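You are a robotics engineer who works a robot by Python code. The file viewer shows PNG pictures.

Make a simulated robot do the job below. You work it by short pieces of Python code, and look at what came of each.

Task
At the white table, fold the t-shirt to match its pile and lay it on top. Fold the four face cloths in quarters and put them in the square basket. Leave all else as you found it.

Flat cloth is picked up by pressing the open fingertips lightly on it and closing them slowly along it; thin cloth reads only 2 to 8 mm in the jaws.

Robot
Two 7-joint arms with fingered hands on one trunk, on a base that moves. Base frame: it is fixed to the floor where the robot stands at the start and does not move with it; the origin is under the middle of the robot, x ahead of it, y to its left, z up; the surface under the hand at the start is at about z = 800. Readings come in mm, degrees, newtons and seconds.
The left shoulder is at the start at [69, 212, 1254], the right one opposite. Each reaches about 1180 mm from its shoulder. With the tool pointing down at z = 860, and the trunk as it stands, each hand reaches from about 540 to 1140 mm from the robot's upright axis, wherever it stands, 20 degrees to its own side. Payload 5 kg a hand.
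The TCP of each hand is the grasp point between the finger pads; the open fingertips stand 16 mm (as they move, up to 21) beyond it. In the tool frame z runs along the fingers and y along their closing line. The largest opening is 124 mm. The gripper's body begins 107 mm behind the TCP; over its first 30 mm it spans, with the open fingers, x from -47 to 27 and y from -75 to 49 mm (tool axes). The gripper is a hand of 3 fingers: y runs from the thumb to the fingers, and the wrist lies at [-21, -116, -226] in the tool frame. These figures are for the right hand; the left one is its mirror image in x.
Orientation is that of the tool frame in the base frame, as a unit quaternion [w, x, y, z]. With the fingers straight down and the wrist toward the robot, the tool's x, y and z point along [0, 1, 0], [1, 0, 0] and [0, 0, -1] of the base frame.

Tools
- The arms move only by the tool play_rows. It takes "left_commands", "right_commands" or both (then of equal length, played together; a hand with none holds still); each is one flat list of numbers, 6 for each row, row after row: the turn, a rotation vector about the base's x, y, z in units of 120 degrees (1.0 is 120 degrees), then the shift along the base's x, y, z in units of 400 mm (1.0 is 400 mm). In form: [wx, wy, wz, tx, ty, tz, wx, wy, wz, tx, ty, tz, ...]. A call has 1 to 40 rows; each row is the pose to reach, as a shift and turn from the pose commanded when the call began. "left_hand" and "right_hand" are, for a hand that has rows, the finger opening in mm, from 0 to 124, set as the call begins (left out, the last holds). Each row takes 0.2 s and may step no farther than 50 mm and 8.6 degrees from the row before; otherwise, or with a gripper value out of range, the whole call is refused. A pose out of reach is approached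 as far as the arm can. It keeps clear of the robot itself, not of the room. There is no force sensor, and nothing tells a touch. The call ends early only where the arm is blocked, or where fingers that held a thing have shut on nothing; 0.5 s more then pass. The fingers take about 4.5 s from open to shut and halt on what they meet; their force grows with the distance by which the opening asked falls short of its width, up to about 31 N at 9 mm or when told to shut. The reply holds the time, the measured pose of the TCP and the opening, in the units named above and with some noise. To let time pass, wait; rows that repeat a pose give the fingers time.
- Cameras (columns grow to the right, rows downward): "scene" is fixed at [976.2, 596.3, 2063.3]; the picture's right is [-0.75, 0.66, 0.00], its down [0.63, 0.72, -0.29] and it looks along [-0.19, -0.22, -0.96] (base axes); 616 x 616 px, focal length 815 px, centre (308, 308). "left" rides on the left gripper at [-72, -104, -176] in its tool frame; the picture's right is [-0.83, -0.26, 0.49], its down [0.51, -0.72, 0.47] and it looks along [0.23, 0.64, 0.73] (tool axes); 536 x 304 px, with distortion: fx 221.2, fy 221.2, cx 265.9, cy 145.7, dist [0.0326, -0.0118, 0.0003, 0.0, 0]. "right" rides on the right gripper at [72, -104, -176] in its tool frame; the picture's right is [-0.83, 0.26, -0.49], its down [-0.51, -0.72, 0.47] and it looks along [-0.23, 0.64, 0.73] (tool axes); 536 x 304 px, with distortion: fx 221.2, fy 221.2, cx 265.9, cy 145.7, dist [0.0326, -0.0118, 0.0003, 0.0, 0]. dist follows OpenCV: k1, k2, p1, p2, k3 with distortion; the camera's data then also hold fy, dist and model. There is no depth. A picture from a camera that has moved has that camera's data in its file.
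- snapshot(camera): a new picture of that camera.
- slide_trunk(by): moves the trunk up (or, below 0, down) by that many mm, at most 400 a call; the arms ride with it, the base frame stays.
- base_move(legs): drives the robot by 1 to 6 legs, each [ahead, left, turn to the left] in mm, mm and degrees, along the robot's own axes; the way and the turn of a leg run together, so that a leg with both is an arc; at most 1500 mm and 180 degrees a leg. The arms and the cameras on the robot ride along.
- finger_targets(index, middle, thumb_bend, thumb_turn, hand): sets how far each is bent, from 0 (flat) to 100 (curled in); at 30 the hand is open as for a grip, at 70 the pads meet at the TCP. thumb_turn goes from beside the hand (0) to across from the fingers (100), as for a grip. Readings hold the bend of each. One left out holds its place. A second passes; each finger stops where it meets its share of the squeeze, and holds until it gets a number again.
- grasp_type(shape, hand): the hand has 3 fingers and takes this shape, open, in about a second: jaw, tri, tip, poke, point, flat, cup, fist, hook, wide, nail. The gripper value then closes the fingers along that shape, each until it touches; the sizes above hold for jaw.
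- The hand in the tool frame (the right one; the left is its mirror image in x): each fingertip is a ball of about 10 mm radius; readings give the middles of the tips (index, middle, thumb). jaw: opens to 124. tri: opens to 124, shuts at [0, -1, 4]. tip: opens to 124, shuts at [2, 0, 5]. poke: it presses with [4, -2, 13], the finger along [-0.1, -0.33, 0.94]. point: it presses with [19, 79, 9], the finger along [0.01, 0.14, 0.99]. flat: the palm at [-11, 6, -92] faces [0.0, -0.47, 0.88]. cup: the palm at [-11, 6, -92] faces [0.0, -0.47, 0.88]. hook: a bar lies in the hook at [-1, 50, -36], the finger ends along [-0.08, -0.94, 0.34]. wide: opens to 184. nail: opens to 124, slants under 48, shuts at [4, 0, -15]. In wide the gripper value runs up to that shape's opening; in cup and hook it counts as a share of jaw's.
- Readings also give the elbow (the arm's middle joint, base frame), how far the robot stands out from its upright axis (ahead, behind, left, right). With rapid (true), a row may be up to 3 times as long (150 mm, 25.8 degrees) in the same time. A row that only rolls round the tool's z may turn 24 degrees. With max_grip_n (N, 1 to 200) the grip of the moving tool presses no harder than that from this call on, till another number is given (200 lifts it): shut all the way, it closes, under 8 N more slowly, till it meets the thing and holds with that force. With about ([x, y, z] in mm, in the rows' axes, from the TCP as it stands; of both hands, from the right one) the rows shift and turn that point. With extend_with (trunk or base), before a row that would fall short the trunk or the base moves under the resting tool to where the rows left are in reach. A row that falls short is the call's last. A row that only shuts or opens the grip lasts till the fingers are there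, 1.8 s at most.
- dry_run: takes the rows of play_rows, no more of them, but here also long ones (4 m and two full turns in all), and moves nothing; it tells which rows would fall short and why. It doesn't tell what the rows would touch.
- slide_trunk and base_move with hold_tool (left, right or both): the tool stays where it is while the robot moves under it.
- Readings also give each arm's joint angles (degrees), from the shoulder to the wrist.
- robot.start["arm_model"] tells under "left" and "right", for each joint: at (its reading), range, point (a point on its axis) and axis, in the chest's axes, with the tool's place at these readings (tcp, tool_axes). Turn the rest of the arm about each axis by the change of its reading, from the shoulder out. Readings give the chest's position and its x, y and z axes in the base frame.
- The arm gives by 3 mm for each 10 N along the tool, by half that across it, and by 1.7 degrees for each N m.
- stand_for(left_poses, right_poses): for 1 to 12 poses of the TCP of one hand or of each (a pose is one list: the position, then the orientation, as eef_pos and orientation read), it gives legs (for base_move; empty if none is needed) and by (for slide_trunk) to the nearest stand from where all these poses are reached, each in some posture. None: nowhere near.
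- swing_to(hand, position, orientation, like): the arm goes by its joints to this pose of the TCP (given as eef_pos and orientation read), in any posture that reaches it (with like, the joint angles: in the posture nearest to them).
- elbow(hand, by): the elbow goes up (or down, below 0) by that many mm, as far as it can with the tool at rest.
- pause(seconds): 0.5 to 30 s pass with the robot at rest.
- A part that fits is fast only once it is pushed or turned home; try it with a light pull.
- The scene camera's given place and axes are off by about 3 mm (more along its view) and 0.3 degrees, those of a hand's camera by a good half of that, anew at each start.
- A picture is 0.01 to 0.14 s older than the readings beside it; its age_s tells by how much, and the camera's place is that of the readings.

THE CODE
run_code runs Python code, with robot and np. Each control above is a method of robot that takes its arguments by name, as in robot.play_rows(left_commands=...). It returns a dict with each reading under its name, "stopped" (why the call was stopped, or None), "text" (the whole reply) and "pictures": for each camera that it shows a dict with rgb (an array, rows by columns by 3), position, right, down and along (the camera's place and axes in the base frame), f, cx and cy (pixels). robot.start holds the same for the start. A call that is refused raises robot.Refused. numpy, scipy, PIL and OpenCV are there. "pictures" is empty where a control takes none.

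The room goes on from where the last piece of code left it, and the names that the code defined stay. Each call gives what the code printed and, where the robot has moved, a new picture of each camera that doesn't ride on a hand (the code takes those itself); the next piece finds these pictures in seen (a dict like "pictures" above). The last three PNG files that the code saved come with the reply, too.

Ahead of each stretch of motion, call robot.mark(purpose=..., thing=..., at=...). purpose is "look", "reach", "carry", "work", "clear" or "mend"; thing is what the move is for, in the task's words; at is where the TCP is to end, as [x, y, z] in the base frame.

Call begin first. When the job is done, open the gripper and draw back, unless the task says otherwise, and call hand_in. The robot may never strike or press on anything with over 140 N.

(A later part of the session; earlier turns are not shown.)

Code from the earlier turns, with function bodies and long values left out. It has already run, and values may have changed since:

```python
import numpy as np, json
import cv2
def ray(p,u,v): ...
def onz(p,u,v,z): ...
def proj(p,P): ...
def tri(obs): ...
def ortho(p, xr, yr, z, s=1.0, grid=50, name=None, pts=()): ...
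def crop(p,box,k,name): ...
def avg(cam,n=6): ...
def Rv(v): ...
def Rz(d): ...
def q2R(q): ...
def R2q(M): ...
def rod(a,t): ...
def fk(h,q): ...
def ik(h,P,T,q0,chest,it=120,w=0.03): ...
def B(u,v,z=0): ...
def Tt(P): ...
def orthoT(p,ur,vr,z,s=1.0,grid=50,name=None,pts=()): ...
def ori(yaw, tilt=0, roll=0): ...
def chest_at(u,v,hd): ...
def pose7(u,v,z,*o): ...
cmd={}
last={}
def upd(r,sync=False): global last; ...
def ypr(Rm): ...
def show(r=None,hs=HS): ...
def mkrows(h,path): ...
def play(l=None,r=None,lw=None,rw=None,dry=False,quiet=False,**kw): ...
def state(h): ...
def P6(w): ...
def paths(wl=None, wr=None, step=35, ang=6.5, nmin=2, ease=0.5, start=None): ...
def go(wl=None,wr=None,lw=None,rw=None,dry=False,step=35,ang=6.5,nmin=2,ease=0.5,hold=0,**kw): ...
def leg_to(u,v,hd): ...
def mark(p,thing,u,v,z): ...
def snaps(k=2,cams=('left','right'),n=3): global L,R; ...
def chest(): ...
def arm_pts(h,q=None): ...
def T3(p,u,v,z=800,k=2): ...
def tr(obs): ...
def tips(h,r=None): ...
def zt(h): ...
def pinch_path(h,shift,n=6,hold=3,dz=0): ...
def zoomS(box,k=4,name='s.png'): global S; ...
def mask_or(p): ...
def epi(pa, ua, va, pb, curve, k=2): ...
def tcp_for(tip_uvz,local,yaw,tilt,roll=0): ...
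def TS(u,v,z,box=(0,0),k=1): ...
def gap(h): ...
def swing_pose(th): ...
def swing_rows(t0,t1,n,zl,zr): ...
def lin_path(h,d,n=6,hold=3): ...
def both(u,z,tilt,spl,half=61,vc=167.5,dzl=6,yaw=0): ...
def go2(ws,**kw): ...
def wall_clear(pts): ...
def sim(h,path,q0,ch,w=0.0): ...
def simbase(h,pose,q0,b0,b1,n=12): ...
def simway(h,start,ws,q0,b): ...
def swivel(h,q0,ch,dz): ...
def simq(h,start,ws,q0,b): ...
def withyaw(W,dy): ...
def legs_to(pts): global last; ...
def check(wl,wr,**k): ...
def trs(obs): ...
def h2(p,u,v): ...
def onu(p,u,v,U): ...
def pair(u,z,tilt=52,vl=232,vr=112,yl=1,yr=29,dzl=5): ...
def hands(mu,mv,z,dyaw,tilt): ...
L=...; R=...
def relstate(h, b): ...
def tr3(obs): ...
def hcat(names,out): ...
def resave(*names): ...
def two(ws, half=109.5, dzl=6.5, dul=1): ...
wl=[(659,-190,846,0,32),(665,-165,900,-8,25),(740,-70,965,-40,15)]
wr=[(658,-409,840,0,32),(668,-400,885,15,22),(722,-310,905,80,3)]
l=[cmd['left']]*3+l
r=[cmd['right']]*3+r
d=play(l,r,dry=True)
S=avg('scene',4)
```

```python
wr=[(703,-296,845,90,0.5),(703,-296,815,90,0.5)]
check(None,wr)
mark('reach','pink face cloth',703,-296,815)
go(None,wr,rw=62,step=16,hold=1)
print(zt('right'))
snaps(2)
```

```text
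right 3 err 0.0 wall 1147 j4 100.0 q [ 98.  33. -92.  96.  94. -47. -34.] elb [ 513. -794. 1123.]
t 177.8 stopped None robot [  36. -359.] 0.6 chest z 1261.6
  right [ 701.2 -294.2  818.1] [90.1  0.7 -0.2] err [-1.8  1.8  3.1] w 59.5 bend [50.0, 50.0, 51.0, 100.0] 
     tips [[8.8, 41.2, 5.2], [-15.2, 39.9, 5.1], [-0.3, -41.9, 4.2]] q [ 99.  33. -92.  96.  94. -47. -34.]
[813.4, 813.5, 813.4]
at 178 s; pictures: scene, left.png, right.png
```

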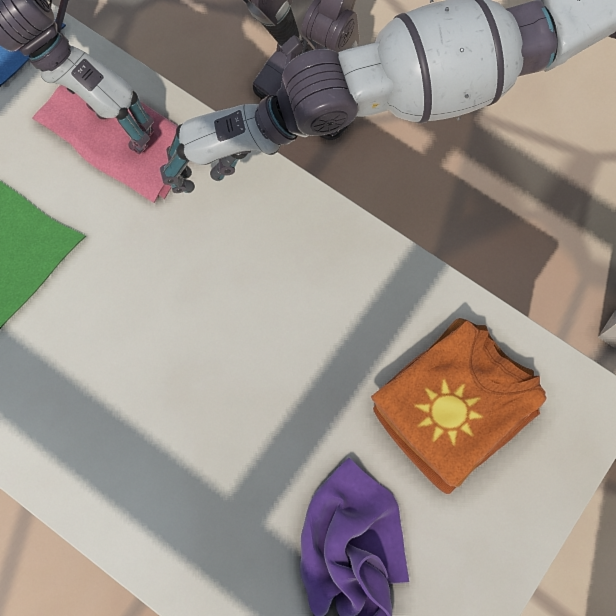

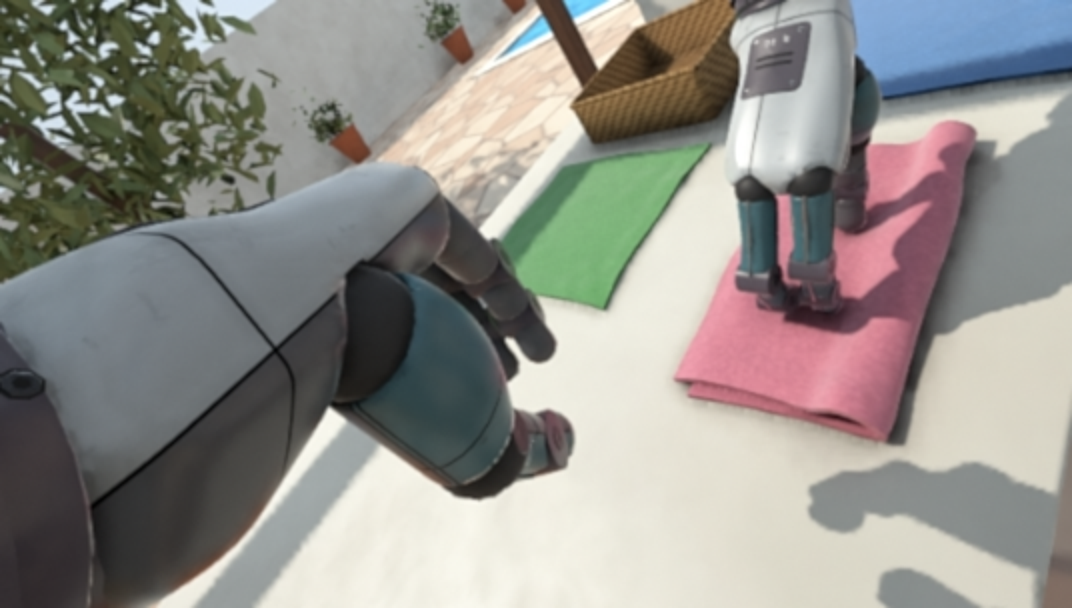

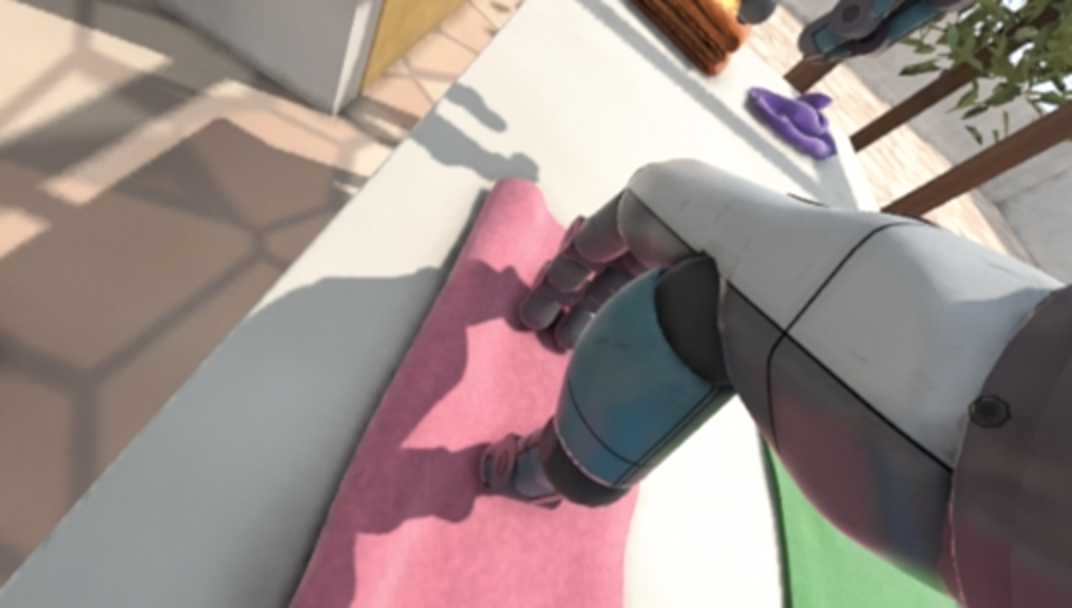

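```python
mark('work','pink face cloth',703,-296,815)
play(None,pinch_path('right',0,2,7,dz=-0.5),rw=0)
print(gap('right'))
snaps(2)
crop(L,(300,30,536,250),4,'a.png')
```

```text
t 182.3 stopped None robot [  36. -359.] 0.6 chest z 1261.6
  right [ 700.9 -294.   818.6] [90.2  0.5 -0.3] err [-2.1  2.   4.1] w 3.5 bend [70.0, 70.0, 67.0, 100.0] 
     tips [[3.9, 10.0, 4.1], [-16.4, 8.8, 5.7], [-1.4, -14.7, 3.8]] q [ 99.  33. -92.  97.  94. -47. -34.]
[25.3 27.9]
at 182 s; pictures: scene, left.png, right.png, a.png
```

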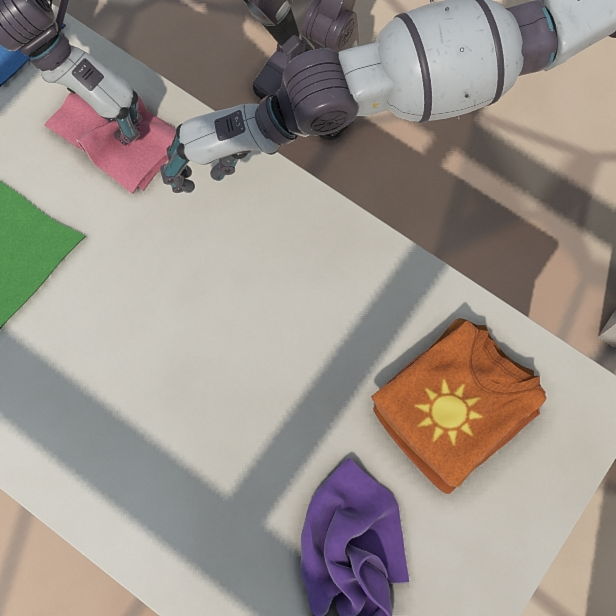

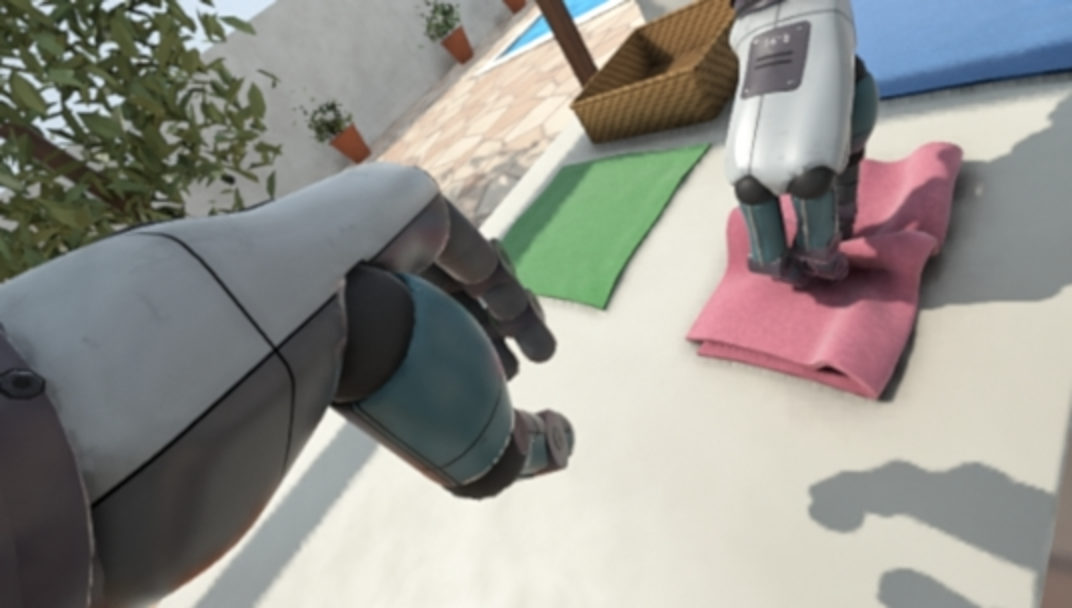

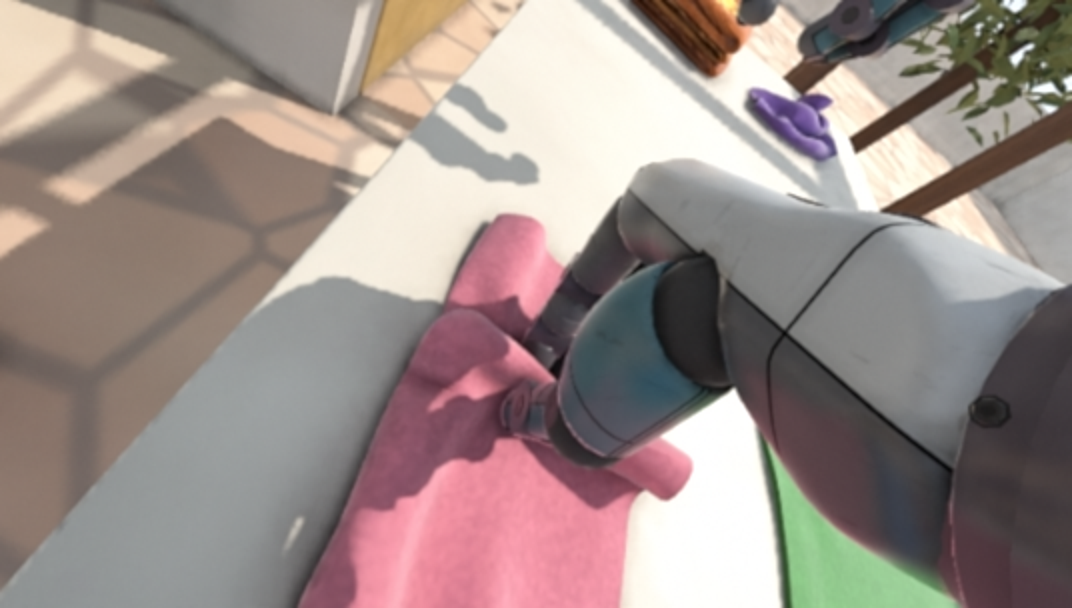

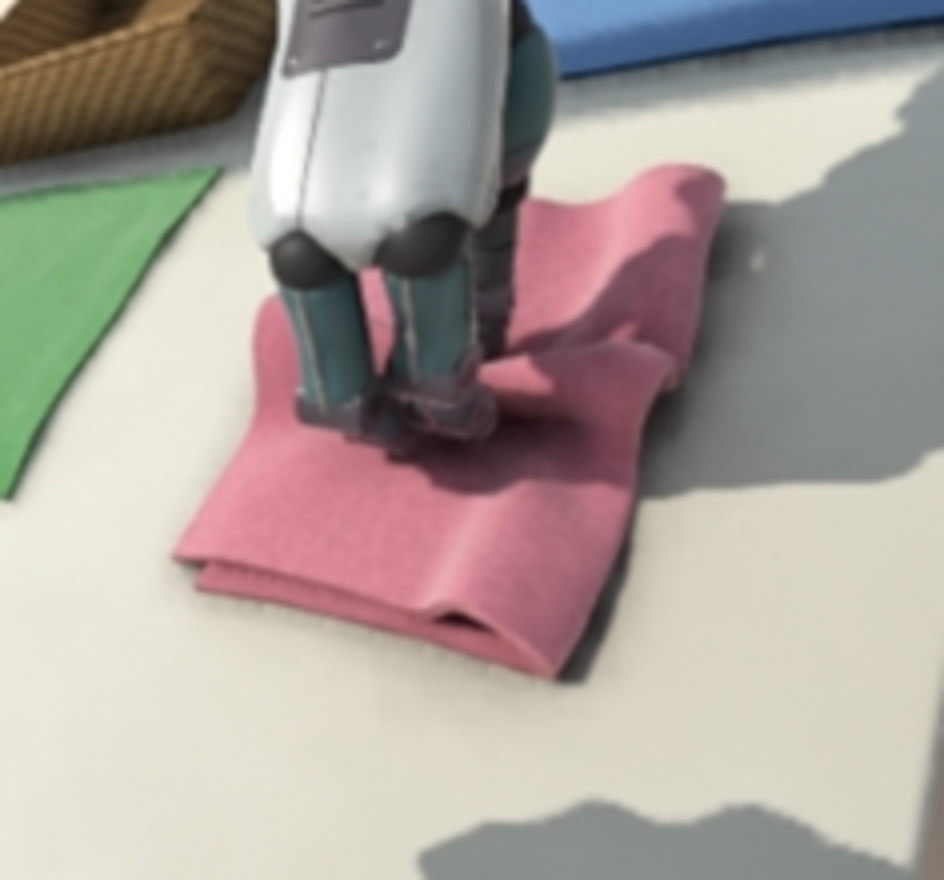

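```python
mark('work','pink face cloth',706,-298,890)
go(None,[(706,-298,890,90,0.5)],step=20)
print(gap('right'))
snaps(2)
crop(L,(300,0,536,220),4,'a.png')
```

```text
t 183.6 stopped None robot [  36. -359.] 0.6 chest z 1261.6
  right [ 703.7 -297.1  891.7] [90.1  0.6 -0.2] err [-2.3  0.9  1.7] w 3.2 bend [70.0, 70.0, 67.0, 100.0] 
     tips [[3.9, 10.0, 4.1], [-16.4, 8.8, 5.7], [-1.4, -14.7, 3.8]] q [103.  34. -90. 100.  96. -51. -31.]
[25.3 27.9]
at 184 s; pictures: scene, left.png, right.png, a.png
```

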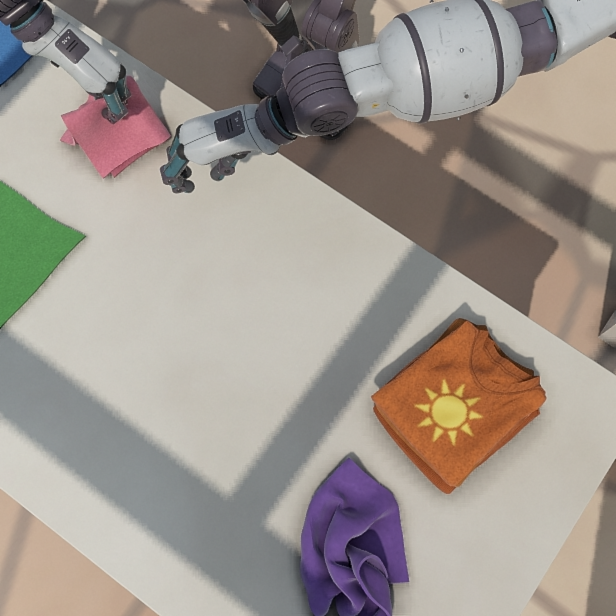

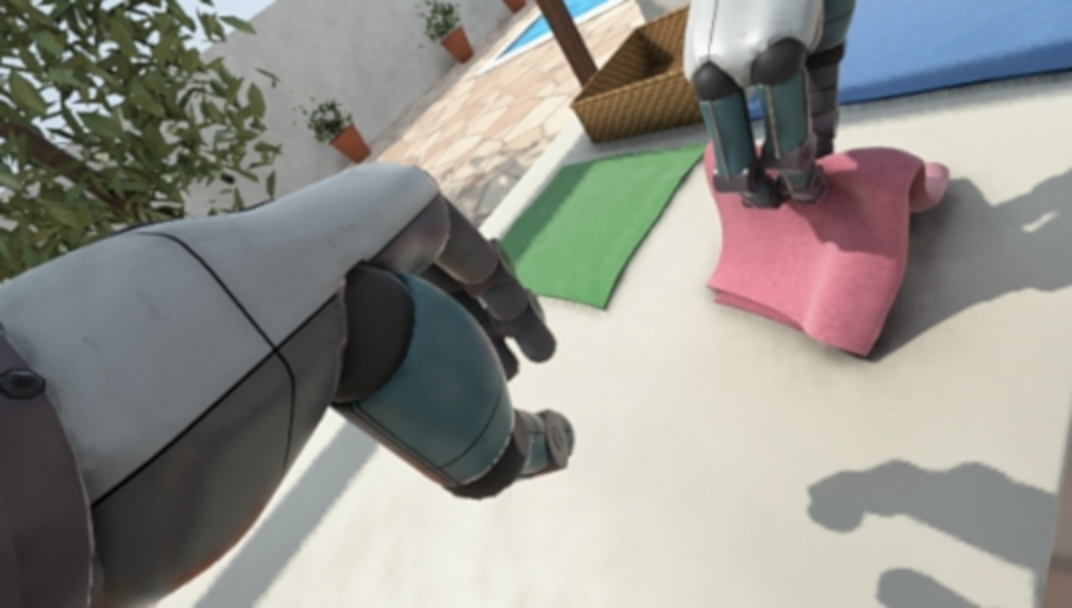

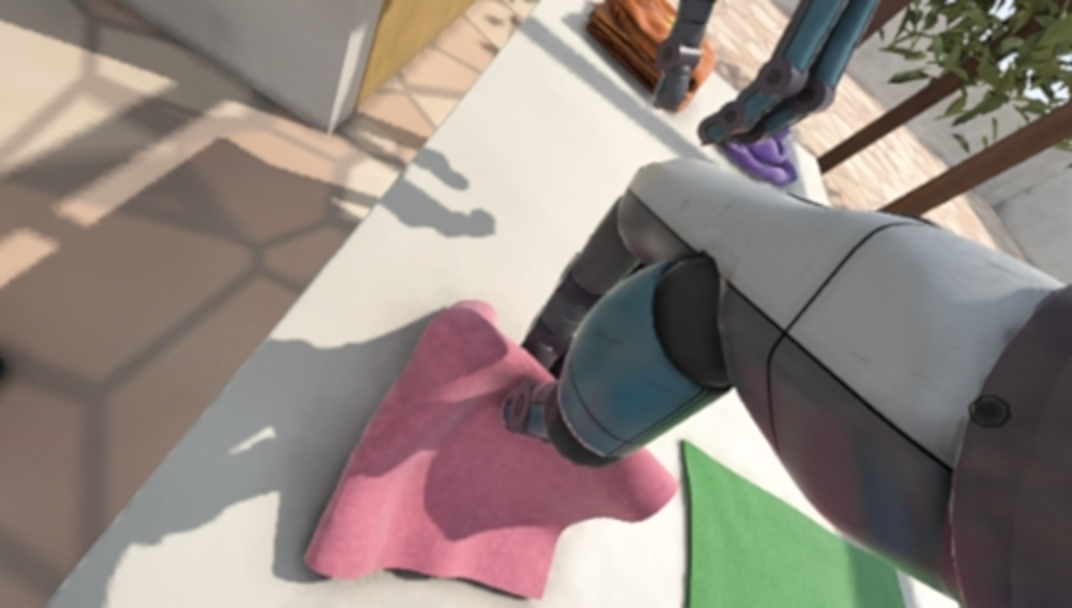

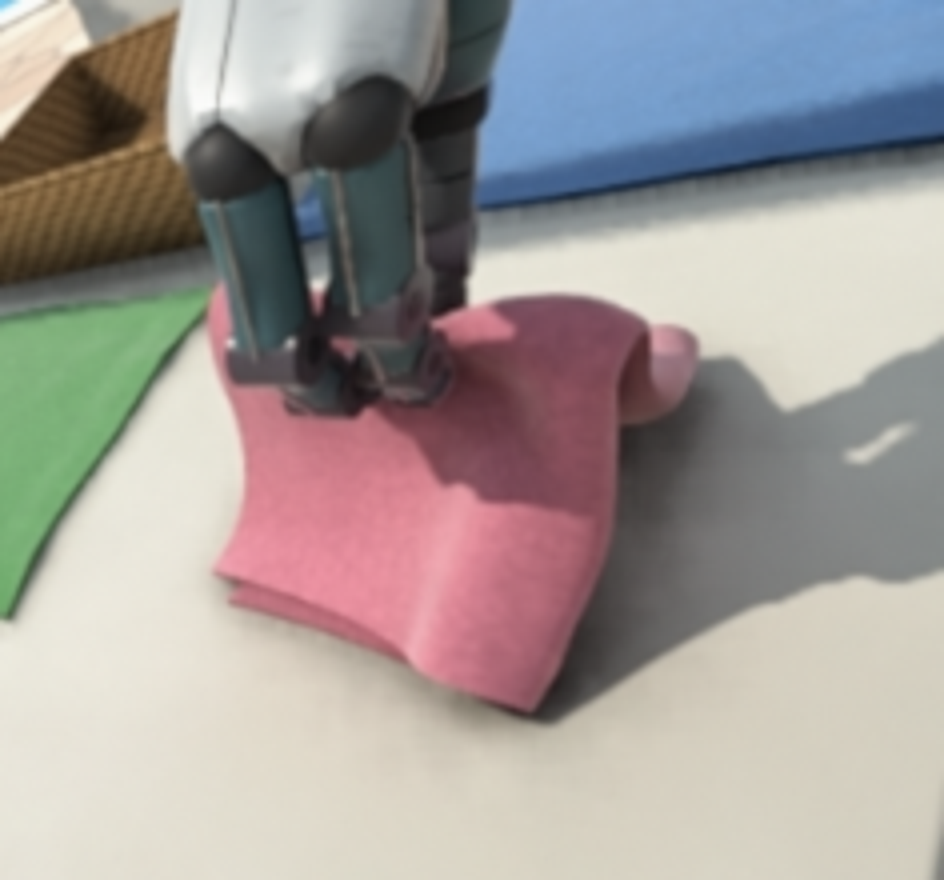

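```python
wr=[(725,-315,965,85,1),(860,-500,1025,35,3)]
wl=[(760,-75,985,-42,16),(850,-190,1030,-50,24)]
check(wl,wr)
d=go(wl,wr,dry=True); assert 'every row is in reach' in d['text']
mark('carry','pink face cloth',*wr[-1][:3])
go(wl,wr,lw=50,hold=1)
print(gap('right'))
snaps(2)
crop(L,(270,0,536,220),4,'a.png')
```

```text
left 11 err 0.0 wall 288 j4 113.0 q [ 88.  54. -59. 100.  89. -40. -16.] elb [ 380.  225. 1123.]
right 11 err 0.0 wall 1154 j4 101.0 q [115.  49. -90.  98.  77. -51.  19.] elb [ 454. -903. 1248.]
cams 380
every row is in reach
left fingertips at the last pose, as now bent (base frame): [[882.0, -19.0, 1035.0], [897.0, -2.0, 1036.0], [853.0, 13.0, 1017.0]]
right fingertips at the last pose, as now bent (base frame): [[949.0, -291.0, 1023.0], [963.0, -305.0, 1022.0], [936.0, -312.0, 1022.0]]
t 187.1 stopped None robot [  36. -359.] 0.6 chest z 1263.7
  left [ 849.8 -187.9 1030.6] [-49.9  24.3  -0.2] err [-0.2  2.1  0.6] w 48.4 bend [54.0, 54.0, 56.0, 100.0] 
     tips [[-7.6, 33.9, 4.5], [15.3, 34.8, 4.8], [-0.3, -35.0, 4.2]] q [ 88.  54. -59. 100.  90. -39. -17.]
  right [ 858.  -498.3 1025.8] [35.   2.9 -0.1] err [-2.   1.7  0.8] w 2.5 bend [70.0, 70.0, 67.0, 100.0] 
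     tips [[3.9, 10.0, 4.1], [-16.9, 8.9, 4.3], [-3.4, -14.7, 1.9]] q [114.  49. -89.  98.  77. -52.  19.]
[25.8 27.3]
at 188 s; pictures: scene, left.png, right.png, a.png
```

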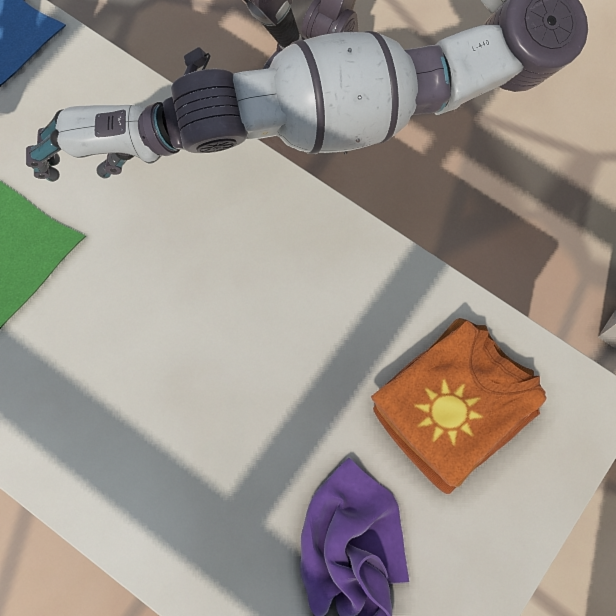

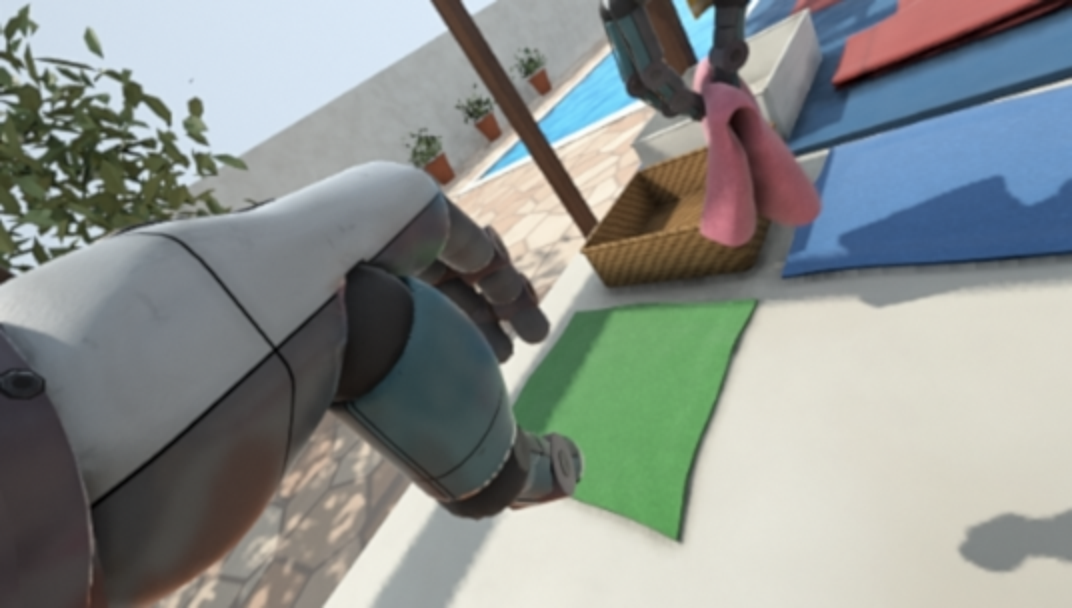

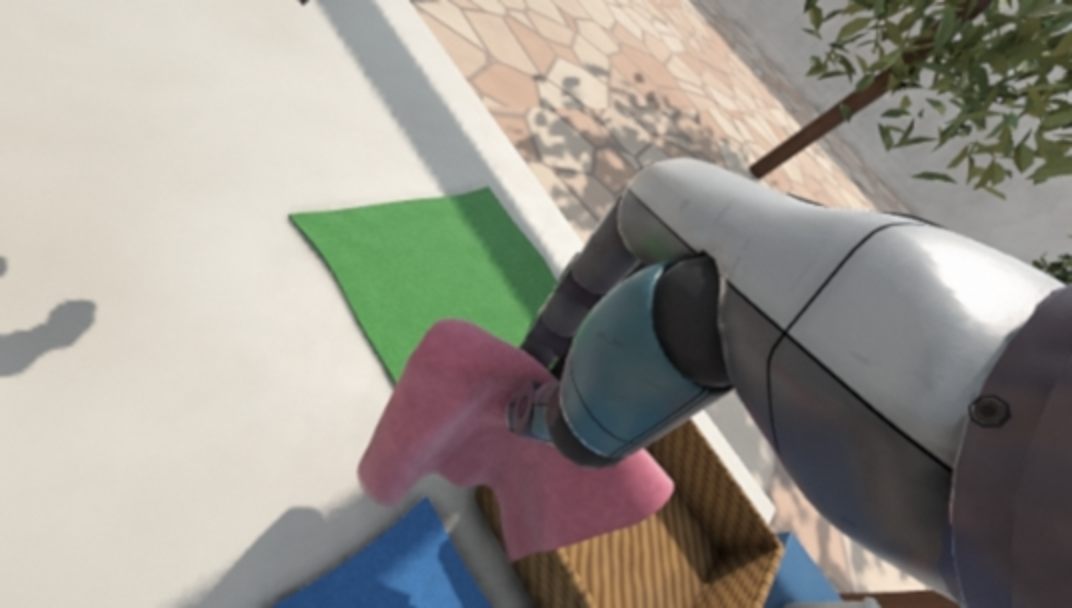

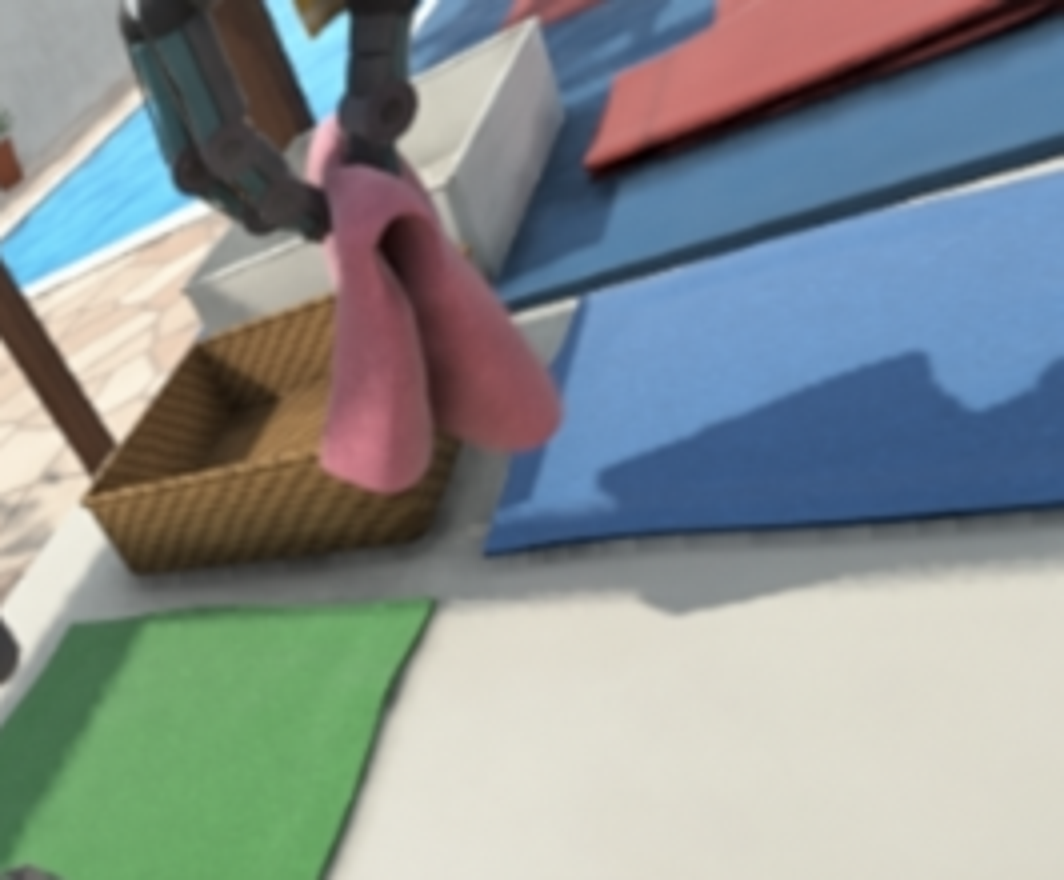

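```python
wr=[(1000,-620,1030,12,18),(1120,-666,1005,0,36)]
wl=[(880,-240,1035,-55,23),(915,-290,1040,-60,22)]
check(wl,wr)
d=go(wl,wr,dry=True); assert 'every row is in reach' in d['text']
mark('carry','pink face cloth',*wr[-1][:3])
go(wl,wr,hold=1)
print(gap('right'))
snaps(2)
crop(L,(200,0,466,220),4,'a.png')
```

```text
left 10 err 0.0 wall 398 j4 99.0 q [ 94.  38. -61.  83.  96. -48. -29.] elb [ 475.  128. 1122.]
right 10 err 0.0 wall 1188 j4 97.0 q [ 99.  41. -77.  68.  18. -29.  65.] elb [ 484. -852. 1152.]
cams 410
every row is in reach
left fingertips at the last pose, as now bent (base frame): [[971.0, -113.0, 1049.0], [989.0, -98.0, 1049.0], [933.0, -60.0, 1024.0]]
right fingertips at the last pose, as now bent (base frame): [[1244.0, -400.0, 1009.0], [1249.0, -421.0, 1008.0], [1226.0, -412.0, 995.0]]
t 191.0 stopped None robot [  36. -359.] 0.6 chest z 1262.5
  left [ 913.2 -287.2 1041. ] [-59.9  22.4  -0.2] err [-1.8  2.8  1. ] w 48.4 bend [54.0, 54.0, 56.0, 100.0] 
     tips [[-7.6, 33.9, 4.5], [15.3, 34.8, 4.8], [-0.3, -35.0, 4.2]] q [ 94.  38. -60.  84.  96. -48. -29.]
  right [1117.4 -664.7 1007.2] [ 0.3 36.  -0.5] err [-2.6  1.3  2.2] w 1.6 bend [70.0, 68.0, 67.0, 100.0] 
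     tips [[3.2, 9.6, 3.4], [-14.9, 10.8, 6.4], [-4.2, -14.3, 2.9]] q [100.  41. -78.  68.  18. -30.  65.]
[25.  27.5]
at 192 s; pictures: scene, left.png, right.png, a.png
```

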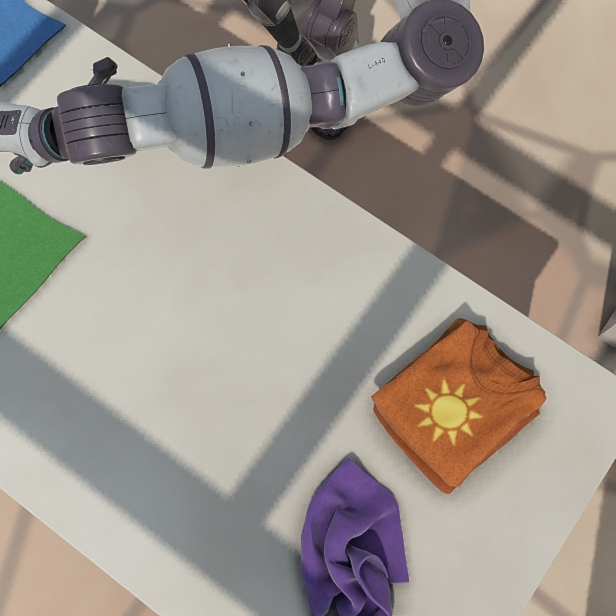

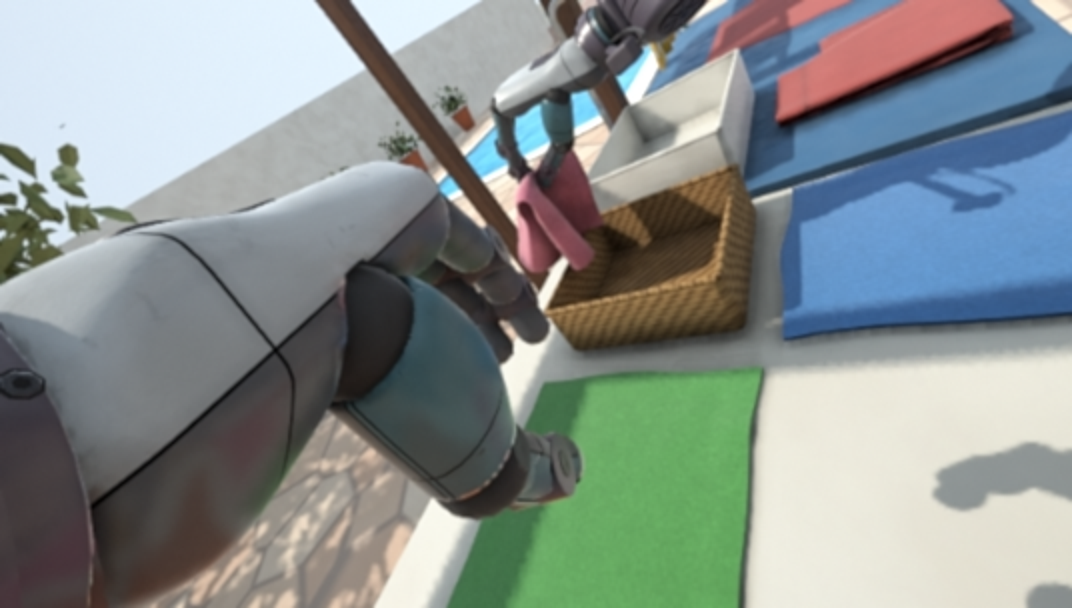

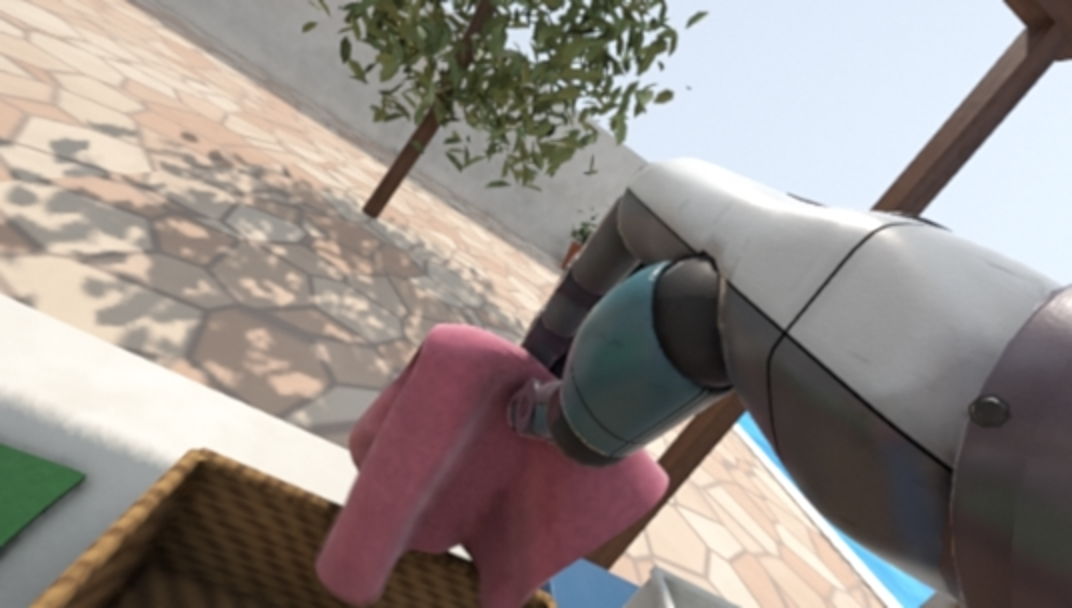

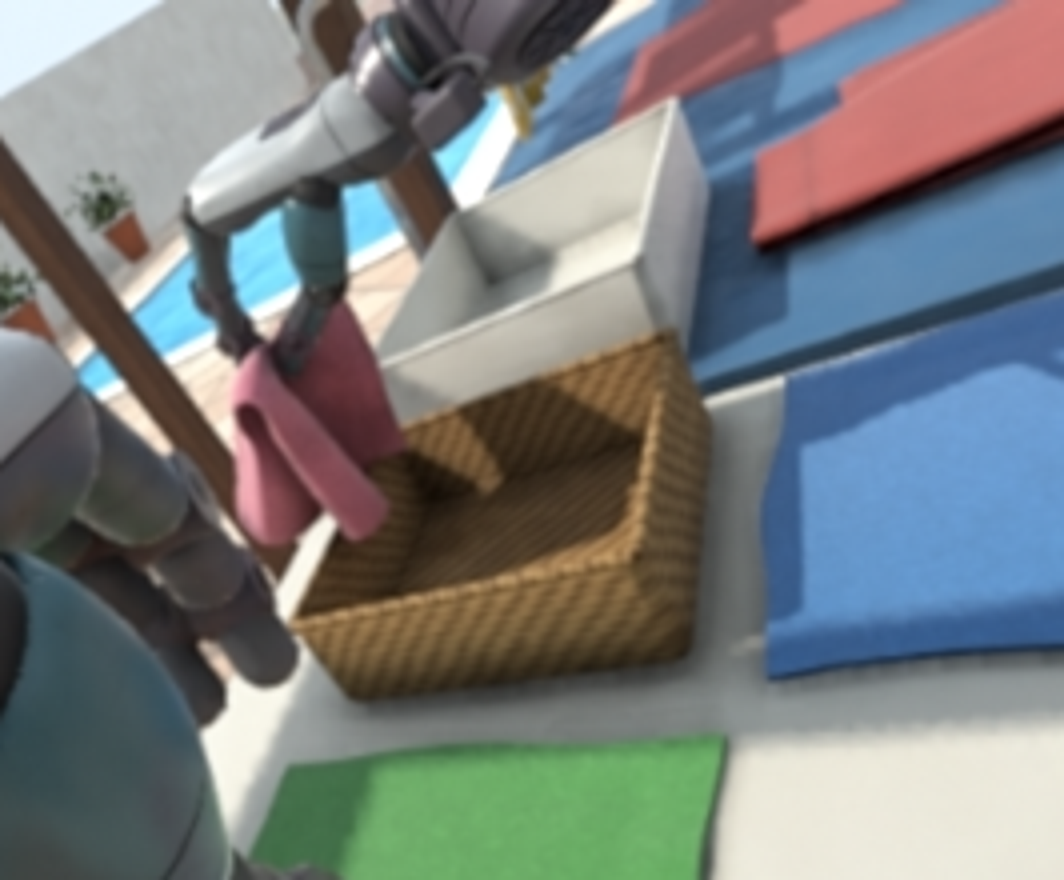

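```python
print('near tube end',tr([(L,582,262),(R,350,592)]))
print('far tube end',tr([(L,535,266),(R,362,452)]))
print('near open corner',tr([(L,603,224),(R,500,615)]))
print('ridge left end',tr([(L,523,186),(R,445,330)]),'ridge right end',tr([(L,571,152),(R,660,478)]))
print('rim far left',tr([(L,547,311),(R,197,449)]))
for z in (876,): print([T3(L,*p,z)[:2].round().tolist() for p in [(547,311),(717,281),(737,166)]],T3(R,197,449,z))
```

```text
near tube end (array([1103.7, -642.4,  878.6]), [6.8, 6.8])
far tube end (array([1158.9, -616.8,  908. ]), [7.2, 7.2])
near open corner (array([1098.9, -720. ,  890. ]), [3.6, 3.6])
ridge left end (array([1094.6, -611.5, 1023.9]), [5.0, 5.0]) ridge right end (array([1082.5, -724.1, 1009.9]), [2.9, 2.9])
rim far left (array([1130.7, -545.8,  883.4]), [0.4, 0.4])
[[1140.0, -555.0], [912.0, -545.0], [911.0, -776.0]] [1138.5 -544.   876. ]
at 192 s; pictures: none, as the robot has not moved
```

```python
def ray(p,px,py,k=2):
    a=onz(p,(px-(k-1)/2)/k,(py-(k-1)/2)/k,p['position'][2]-100) 
    d=a-np.array(p['position']); 
    if d@np.array(p['along'])<0: d=-d
    return d/np.linalg.norm(d)
def in_tool_plane(p,px,py,h,k=2):
    P=np.array(last[h+'_eef_pos']); Rm=q2R(last[h+'_orientation']); d=ray(p,px,py,k); o=np.array(p['position'])
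    t=((P-o)@Rm[:,0])/(d@Rm[:,0]); return (Rm.T@(o+t*d-P)).round()
# outline points from the 4x crop with origin (200,0)
for nm,(x,y) in dict(tip=(292,372),dist=(322,325),joint=(345,290),prox=(346,250),prox2=(340,200),palm=(345,185),wrist=(400,160),f1=(215,340),f2=(192,295),f3=(195,260),knuckle=(182,210)).items():
    print(nm,in_tool_plane(L,x+800,y,'right',4))
```

```text
Traceback (most recent call last):
  File "code95", line 2, in ray
    a=onz(p,(px-(k-1)/2)/k,(py-(k-1)/2)/k,p['position'][2]-100)
  File "code2", line 13, in onz
    o,d=ray(p,u,v); return o+d*(z-o[2])/d[2]
        ~~~^^^^^^^
  File "code95", line 2, in ray
    a=onz(p,(px-(k-1)/2)/k,(py-(k-1)/2)/k,p['position'][2]-100)
  File "code2", line 13, in onz
    o,d=ray(p,u,v); return o+d*(z-o[2])/d[2]
        ~~~^^^^^^^
RecursionError: maximum recursion depth exceeded
at 192 s; pictures: none, as the robot has not moved
```

```python
def ray(p,u,v):
    x=(u-p['cx'])/p['f']; y=(v-p['cy'])/p.get('fy',p['f'])
    if 'dist' in p:
        K=np.array([[p['f'],0,p['cx']],[0,p.get('fy',p['f']),p['cy']],[0,0,1.]])
        x,y=cv2.undistortPoints(np.array([[[u,v]]],float),K,np.array(p['dist'],float))[0,0]
    d=np.array(p['right'])*x+np.array(p['down'])*y+np.array(p['along'])
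    return np.array(p['position'],float),d/np.linalg.norm(d)
def in_tool_plane(p,px,py,h,k=2):
    P=np.array(last[h+'_eef_pos']); Rm=q2R(last[h+'_orientation']); o,d=ray(p,(px-(k-1)/2)/k,(py-(k-1)/2)/k)
    t=((P-o)@Rm[:,0])/(d@Rm[:,0]); return (Rm.T@(o+t*d-P)).round()
for nm,(x,y) in dict(tip=(292,372),dist=(322,325),joint=(345,290),prox=(346,250),prox2=(340,200),palm=(345,185),wrist=(400,160),f1=(215,340),f2=(192,295),f3=(195,260),knuckle=(182,210)).items():
    print(nm,in_tool_plane(L,x+800,y,'right',4))
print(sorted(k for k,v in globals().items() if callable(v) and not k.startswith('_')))
```

```text
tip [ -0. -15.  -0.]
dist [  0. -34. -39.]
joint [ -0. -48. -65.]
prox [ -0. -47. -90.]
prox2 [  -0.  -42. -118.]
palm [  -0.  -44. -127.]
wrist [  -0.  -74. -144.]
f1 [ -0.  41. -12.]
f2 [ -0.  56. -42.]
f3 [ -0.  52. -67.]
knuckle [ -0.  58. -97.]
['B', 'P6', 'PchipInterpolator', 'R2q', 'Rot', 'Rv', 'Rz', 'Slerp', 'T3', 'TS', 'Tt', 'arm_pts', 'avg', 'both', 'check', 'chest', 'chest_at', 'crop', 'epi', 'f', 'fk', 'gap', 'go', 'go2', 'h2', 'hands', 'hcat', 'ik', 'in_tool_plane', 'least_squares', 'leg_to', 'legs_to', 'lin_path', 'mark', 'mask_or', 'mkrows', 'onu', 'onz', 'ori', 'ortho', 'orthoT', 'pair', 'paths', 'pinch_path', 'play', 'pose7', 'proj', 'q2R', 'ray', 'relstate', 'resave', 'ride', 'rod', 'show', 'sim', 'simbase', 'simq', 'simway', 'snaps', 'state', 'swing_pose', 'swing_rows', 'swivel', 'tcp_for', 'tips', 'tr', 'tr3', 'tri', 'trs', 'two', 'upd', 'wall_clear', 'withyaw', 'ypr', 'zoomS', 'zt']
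at 192 s; pictures: none, as the robot has not moved
```

```python
wr=[(1165,-666,1008,0,36),(1190,-666,985,0,36),(1172,-666,950,0,36),(1120,-666,925,0,34),(1065,-666,895,0,27),(1020,-666,855,0,17),(1003,-666,831,0,12)]
check(None,wr,step=20)
d=go(None,wr,dry=True,step=20); assert 'every row is in reach' in d['text']
mark('carry','pink face cloth',*wr[-1][:3])
go(None,wr,step=20,hold=1)
print(gap('right'),zt('right'))
snaps(2)
crop(L,(200,0,466,220),4,'a.png')
```

```text
right 17 err 0.0 wall 1187 j4 75.0 q [ 96.  45. -86.  74.  41. -39.  53.] elb [ 457. -877. 1135.]
every row is in reach
right fingertips at the last pose, as now bent (base frame): [[1130.0, -426.0, 830.0], [1136.0, -444.0, 828.0], [1109.0, -439.0, 826.0]]
t 196.7 stopped None robot [  36. -359.] 0.6 chest z 1263.1
  right [1001.5 -664.   833. ] [ 0.2 12.2  0. ] err [-1.5  2.   2. ] w 0.0 bend [70.0, 70.0, 68.0, 100.0] 
     tips [[3.0, 8.0, 4.2], [-18.0, 8.0, 6.6], [-3.1, -16.0, 4.3]] q [ 95.  45. -84.  75.  40. -39.  52.]
[24.8 28.3] [830.6, 828.2, 825.4]
at 197 s; pictures: scene, left.png, right.png, a.png
```

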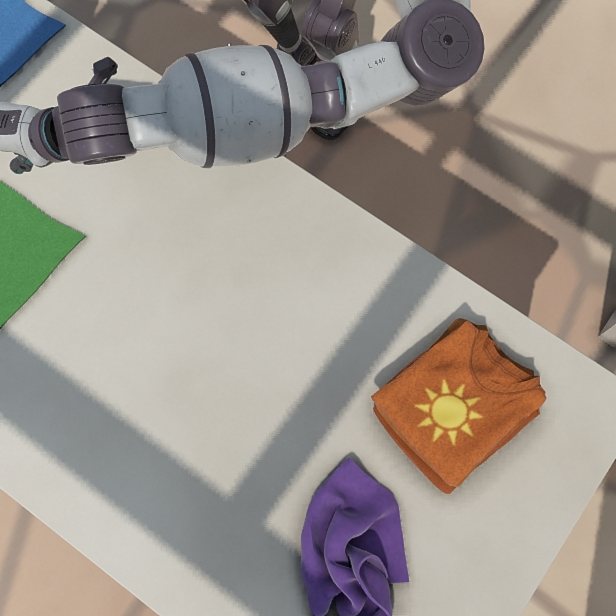

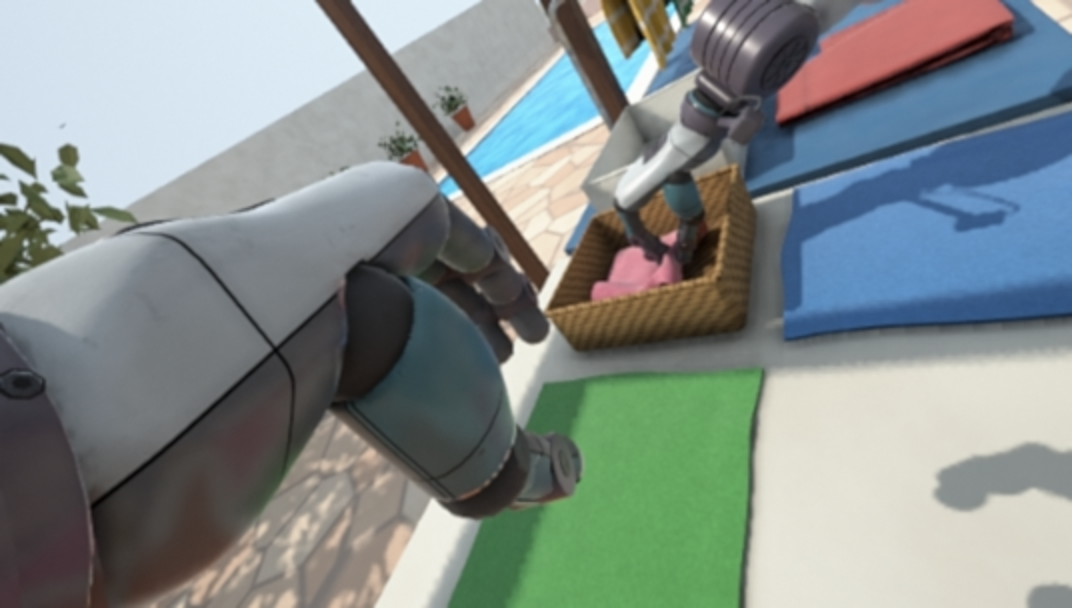

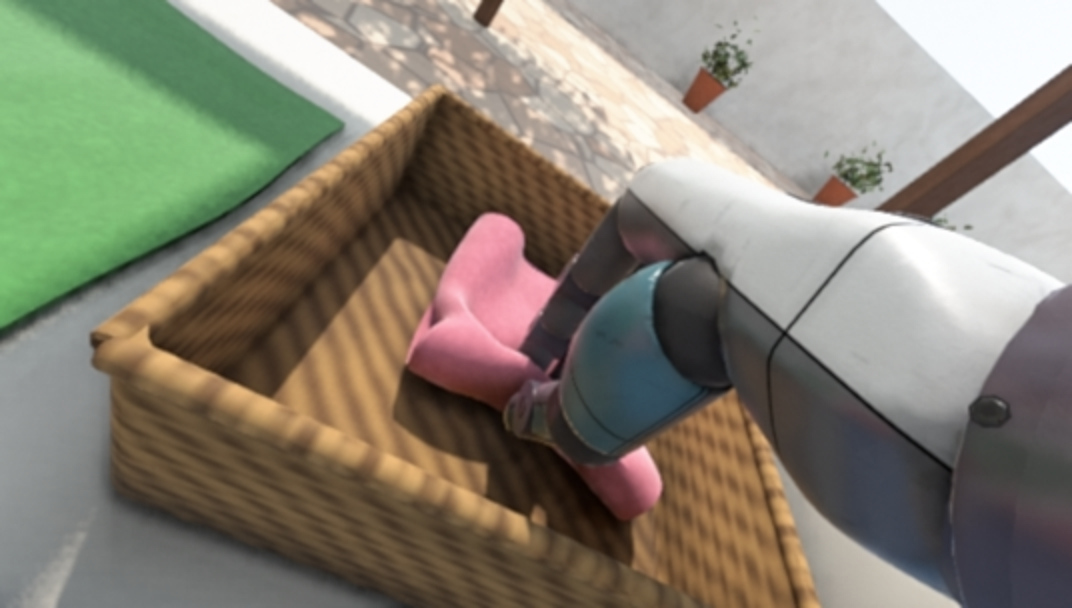

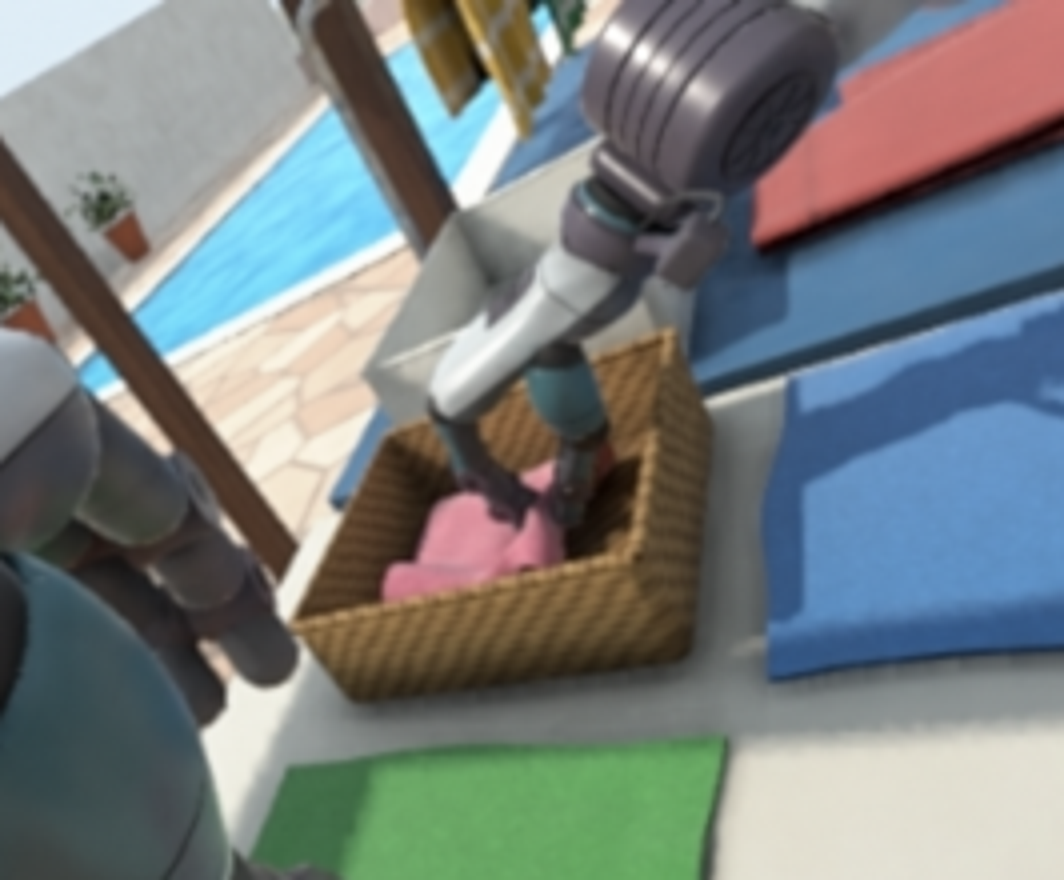

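```python
r1=lin_path('right',[-7,0,3,0,-9],3,1)
st=np.r_[996,-666,834,0,3,0]
_,r2=paths(None,[(996,-666,870,0,3),(990,-672,960,0,0)],step=25,start={'right':st})
mark('clear','pink face cloth',990,-672,960)
play(None,r1+r2,rw=26)
snaps(2)
crop(L,(200,0,466,220),4,'a.png')
```

```text
t 199.1 stopped None robot [  36. -359.] 0.6 chest z 1262.6
  right [ 987.9 -670.   962.2] [0.  0.1 0.1] err [-2.1  2.   2.2] w 26.5 bend [61.0, 62.0, 61.0, 100.0] 
     tips [[8.6, 22.7, 5.0], [-14.8, 23.4, 4.8], [-0.4, -23.1, 3.6]] q [108.  45. -85.  75.  64. -56.  37.]
at 199 s; pictures: scene, left.png, right.png, a.png
```

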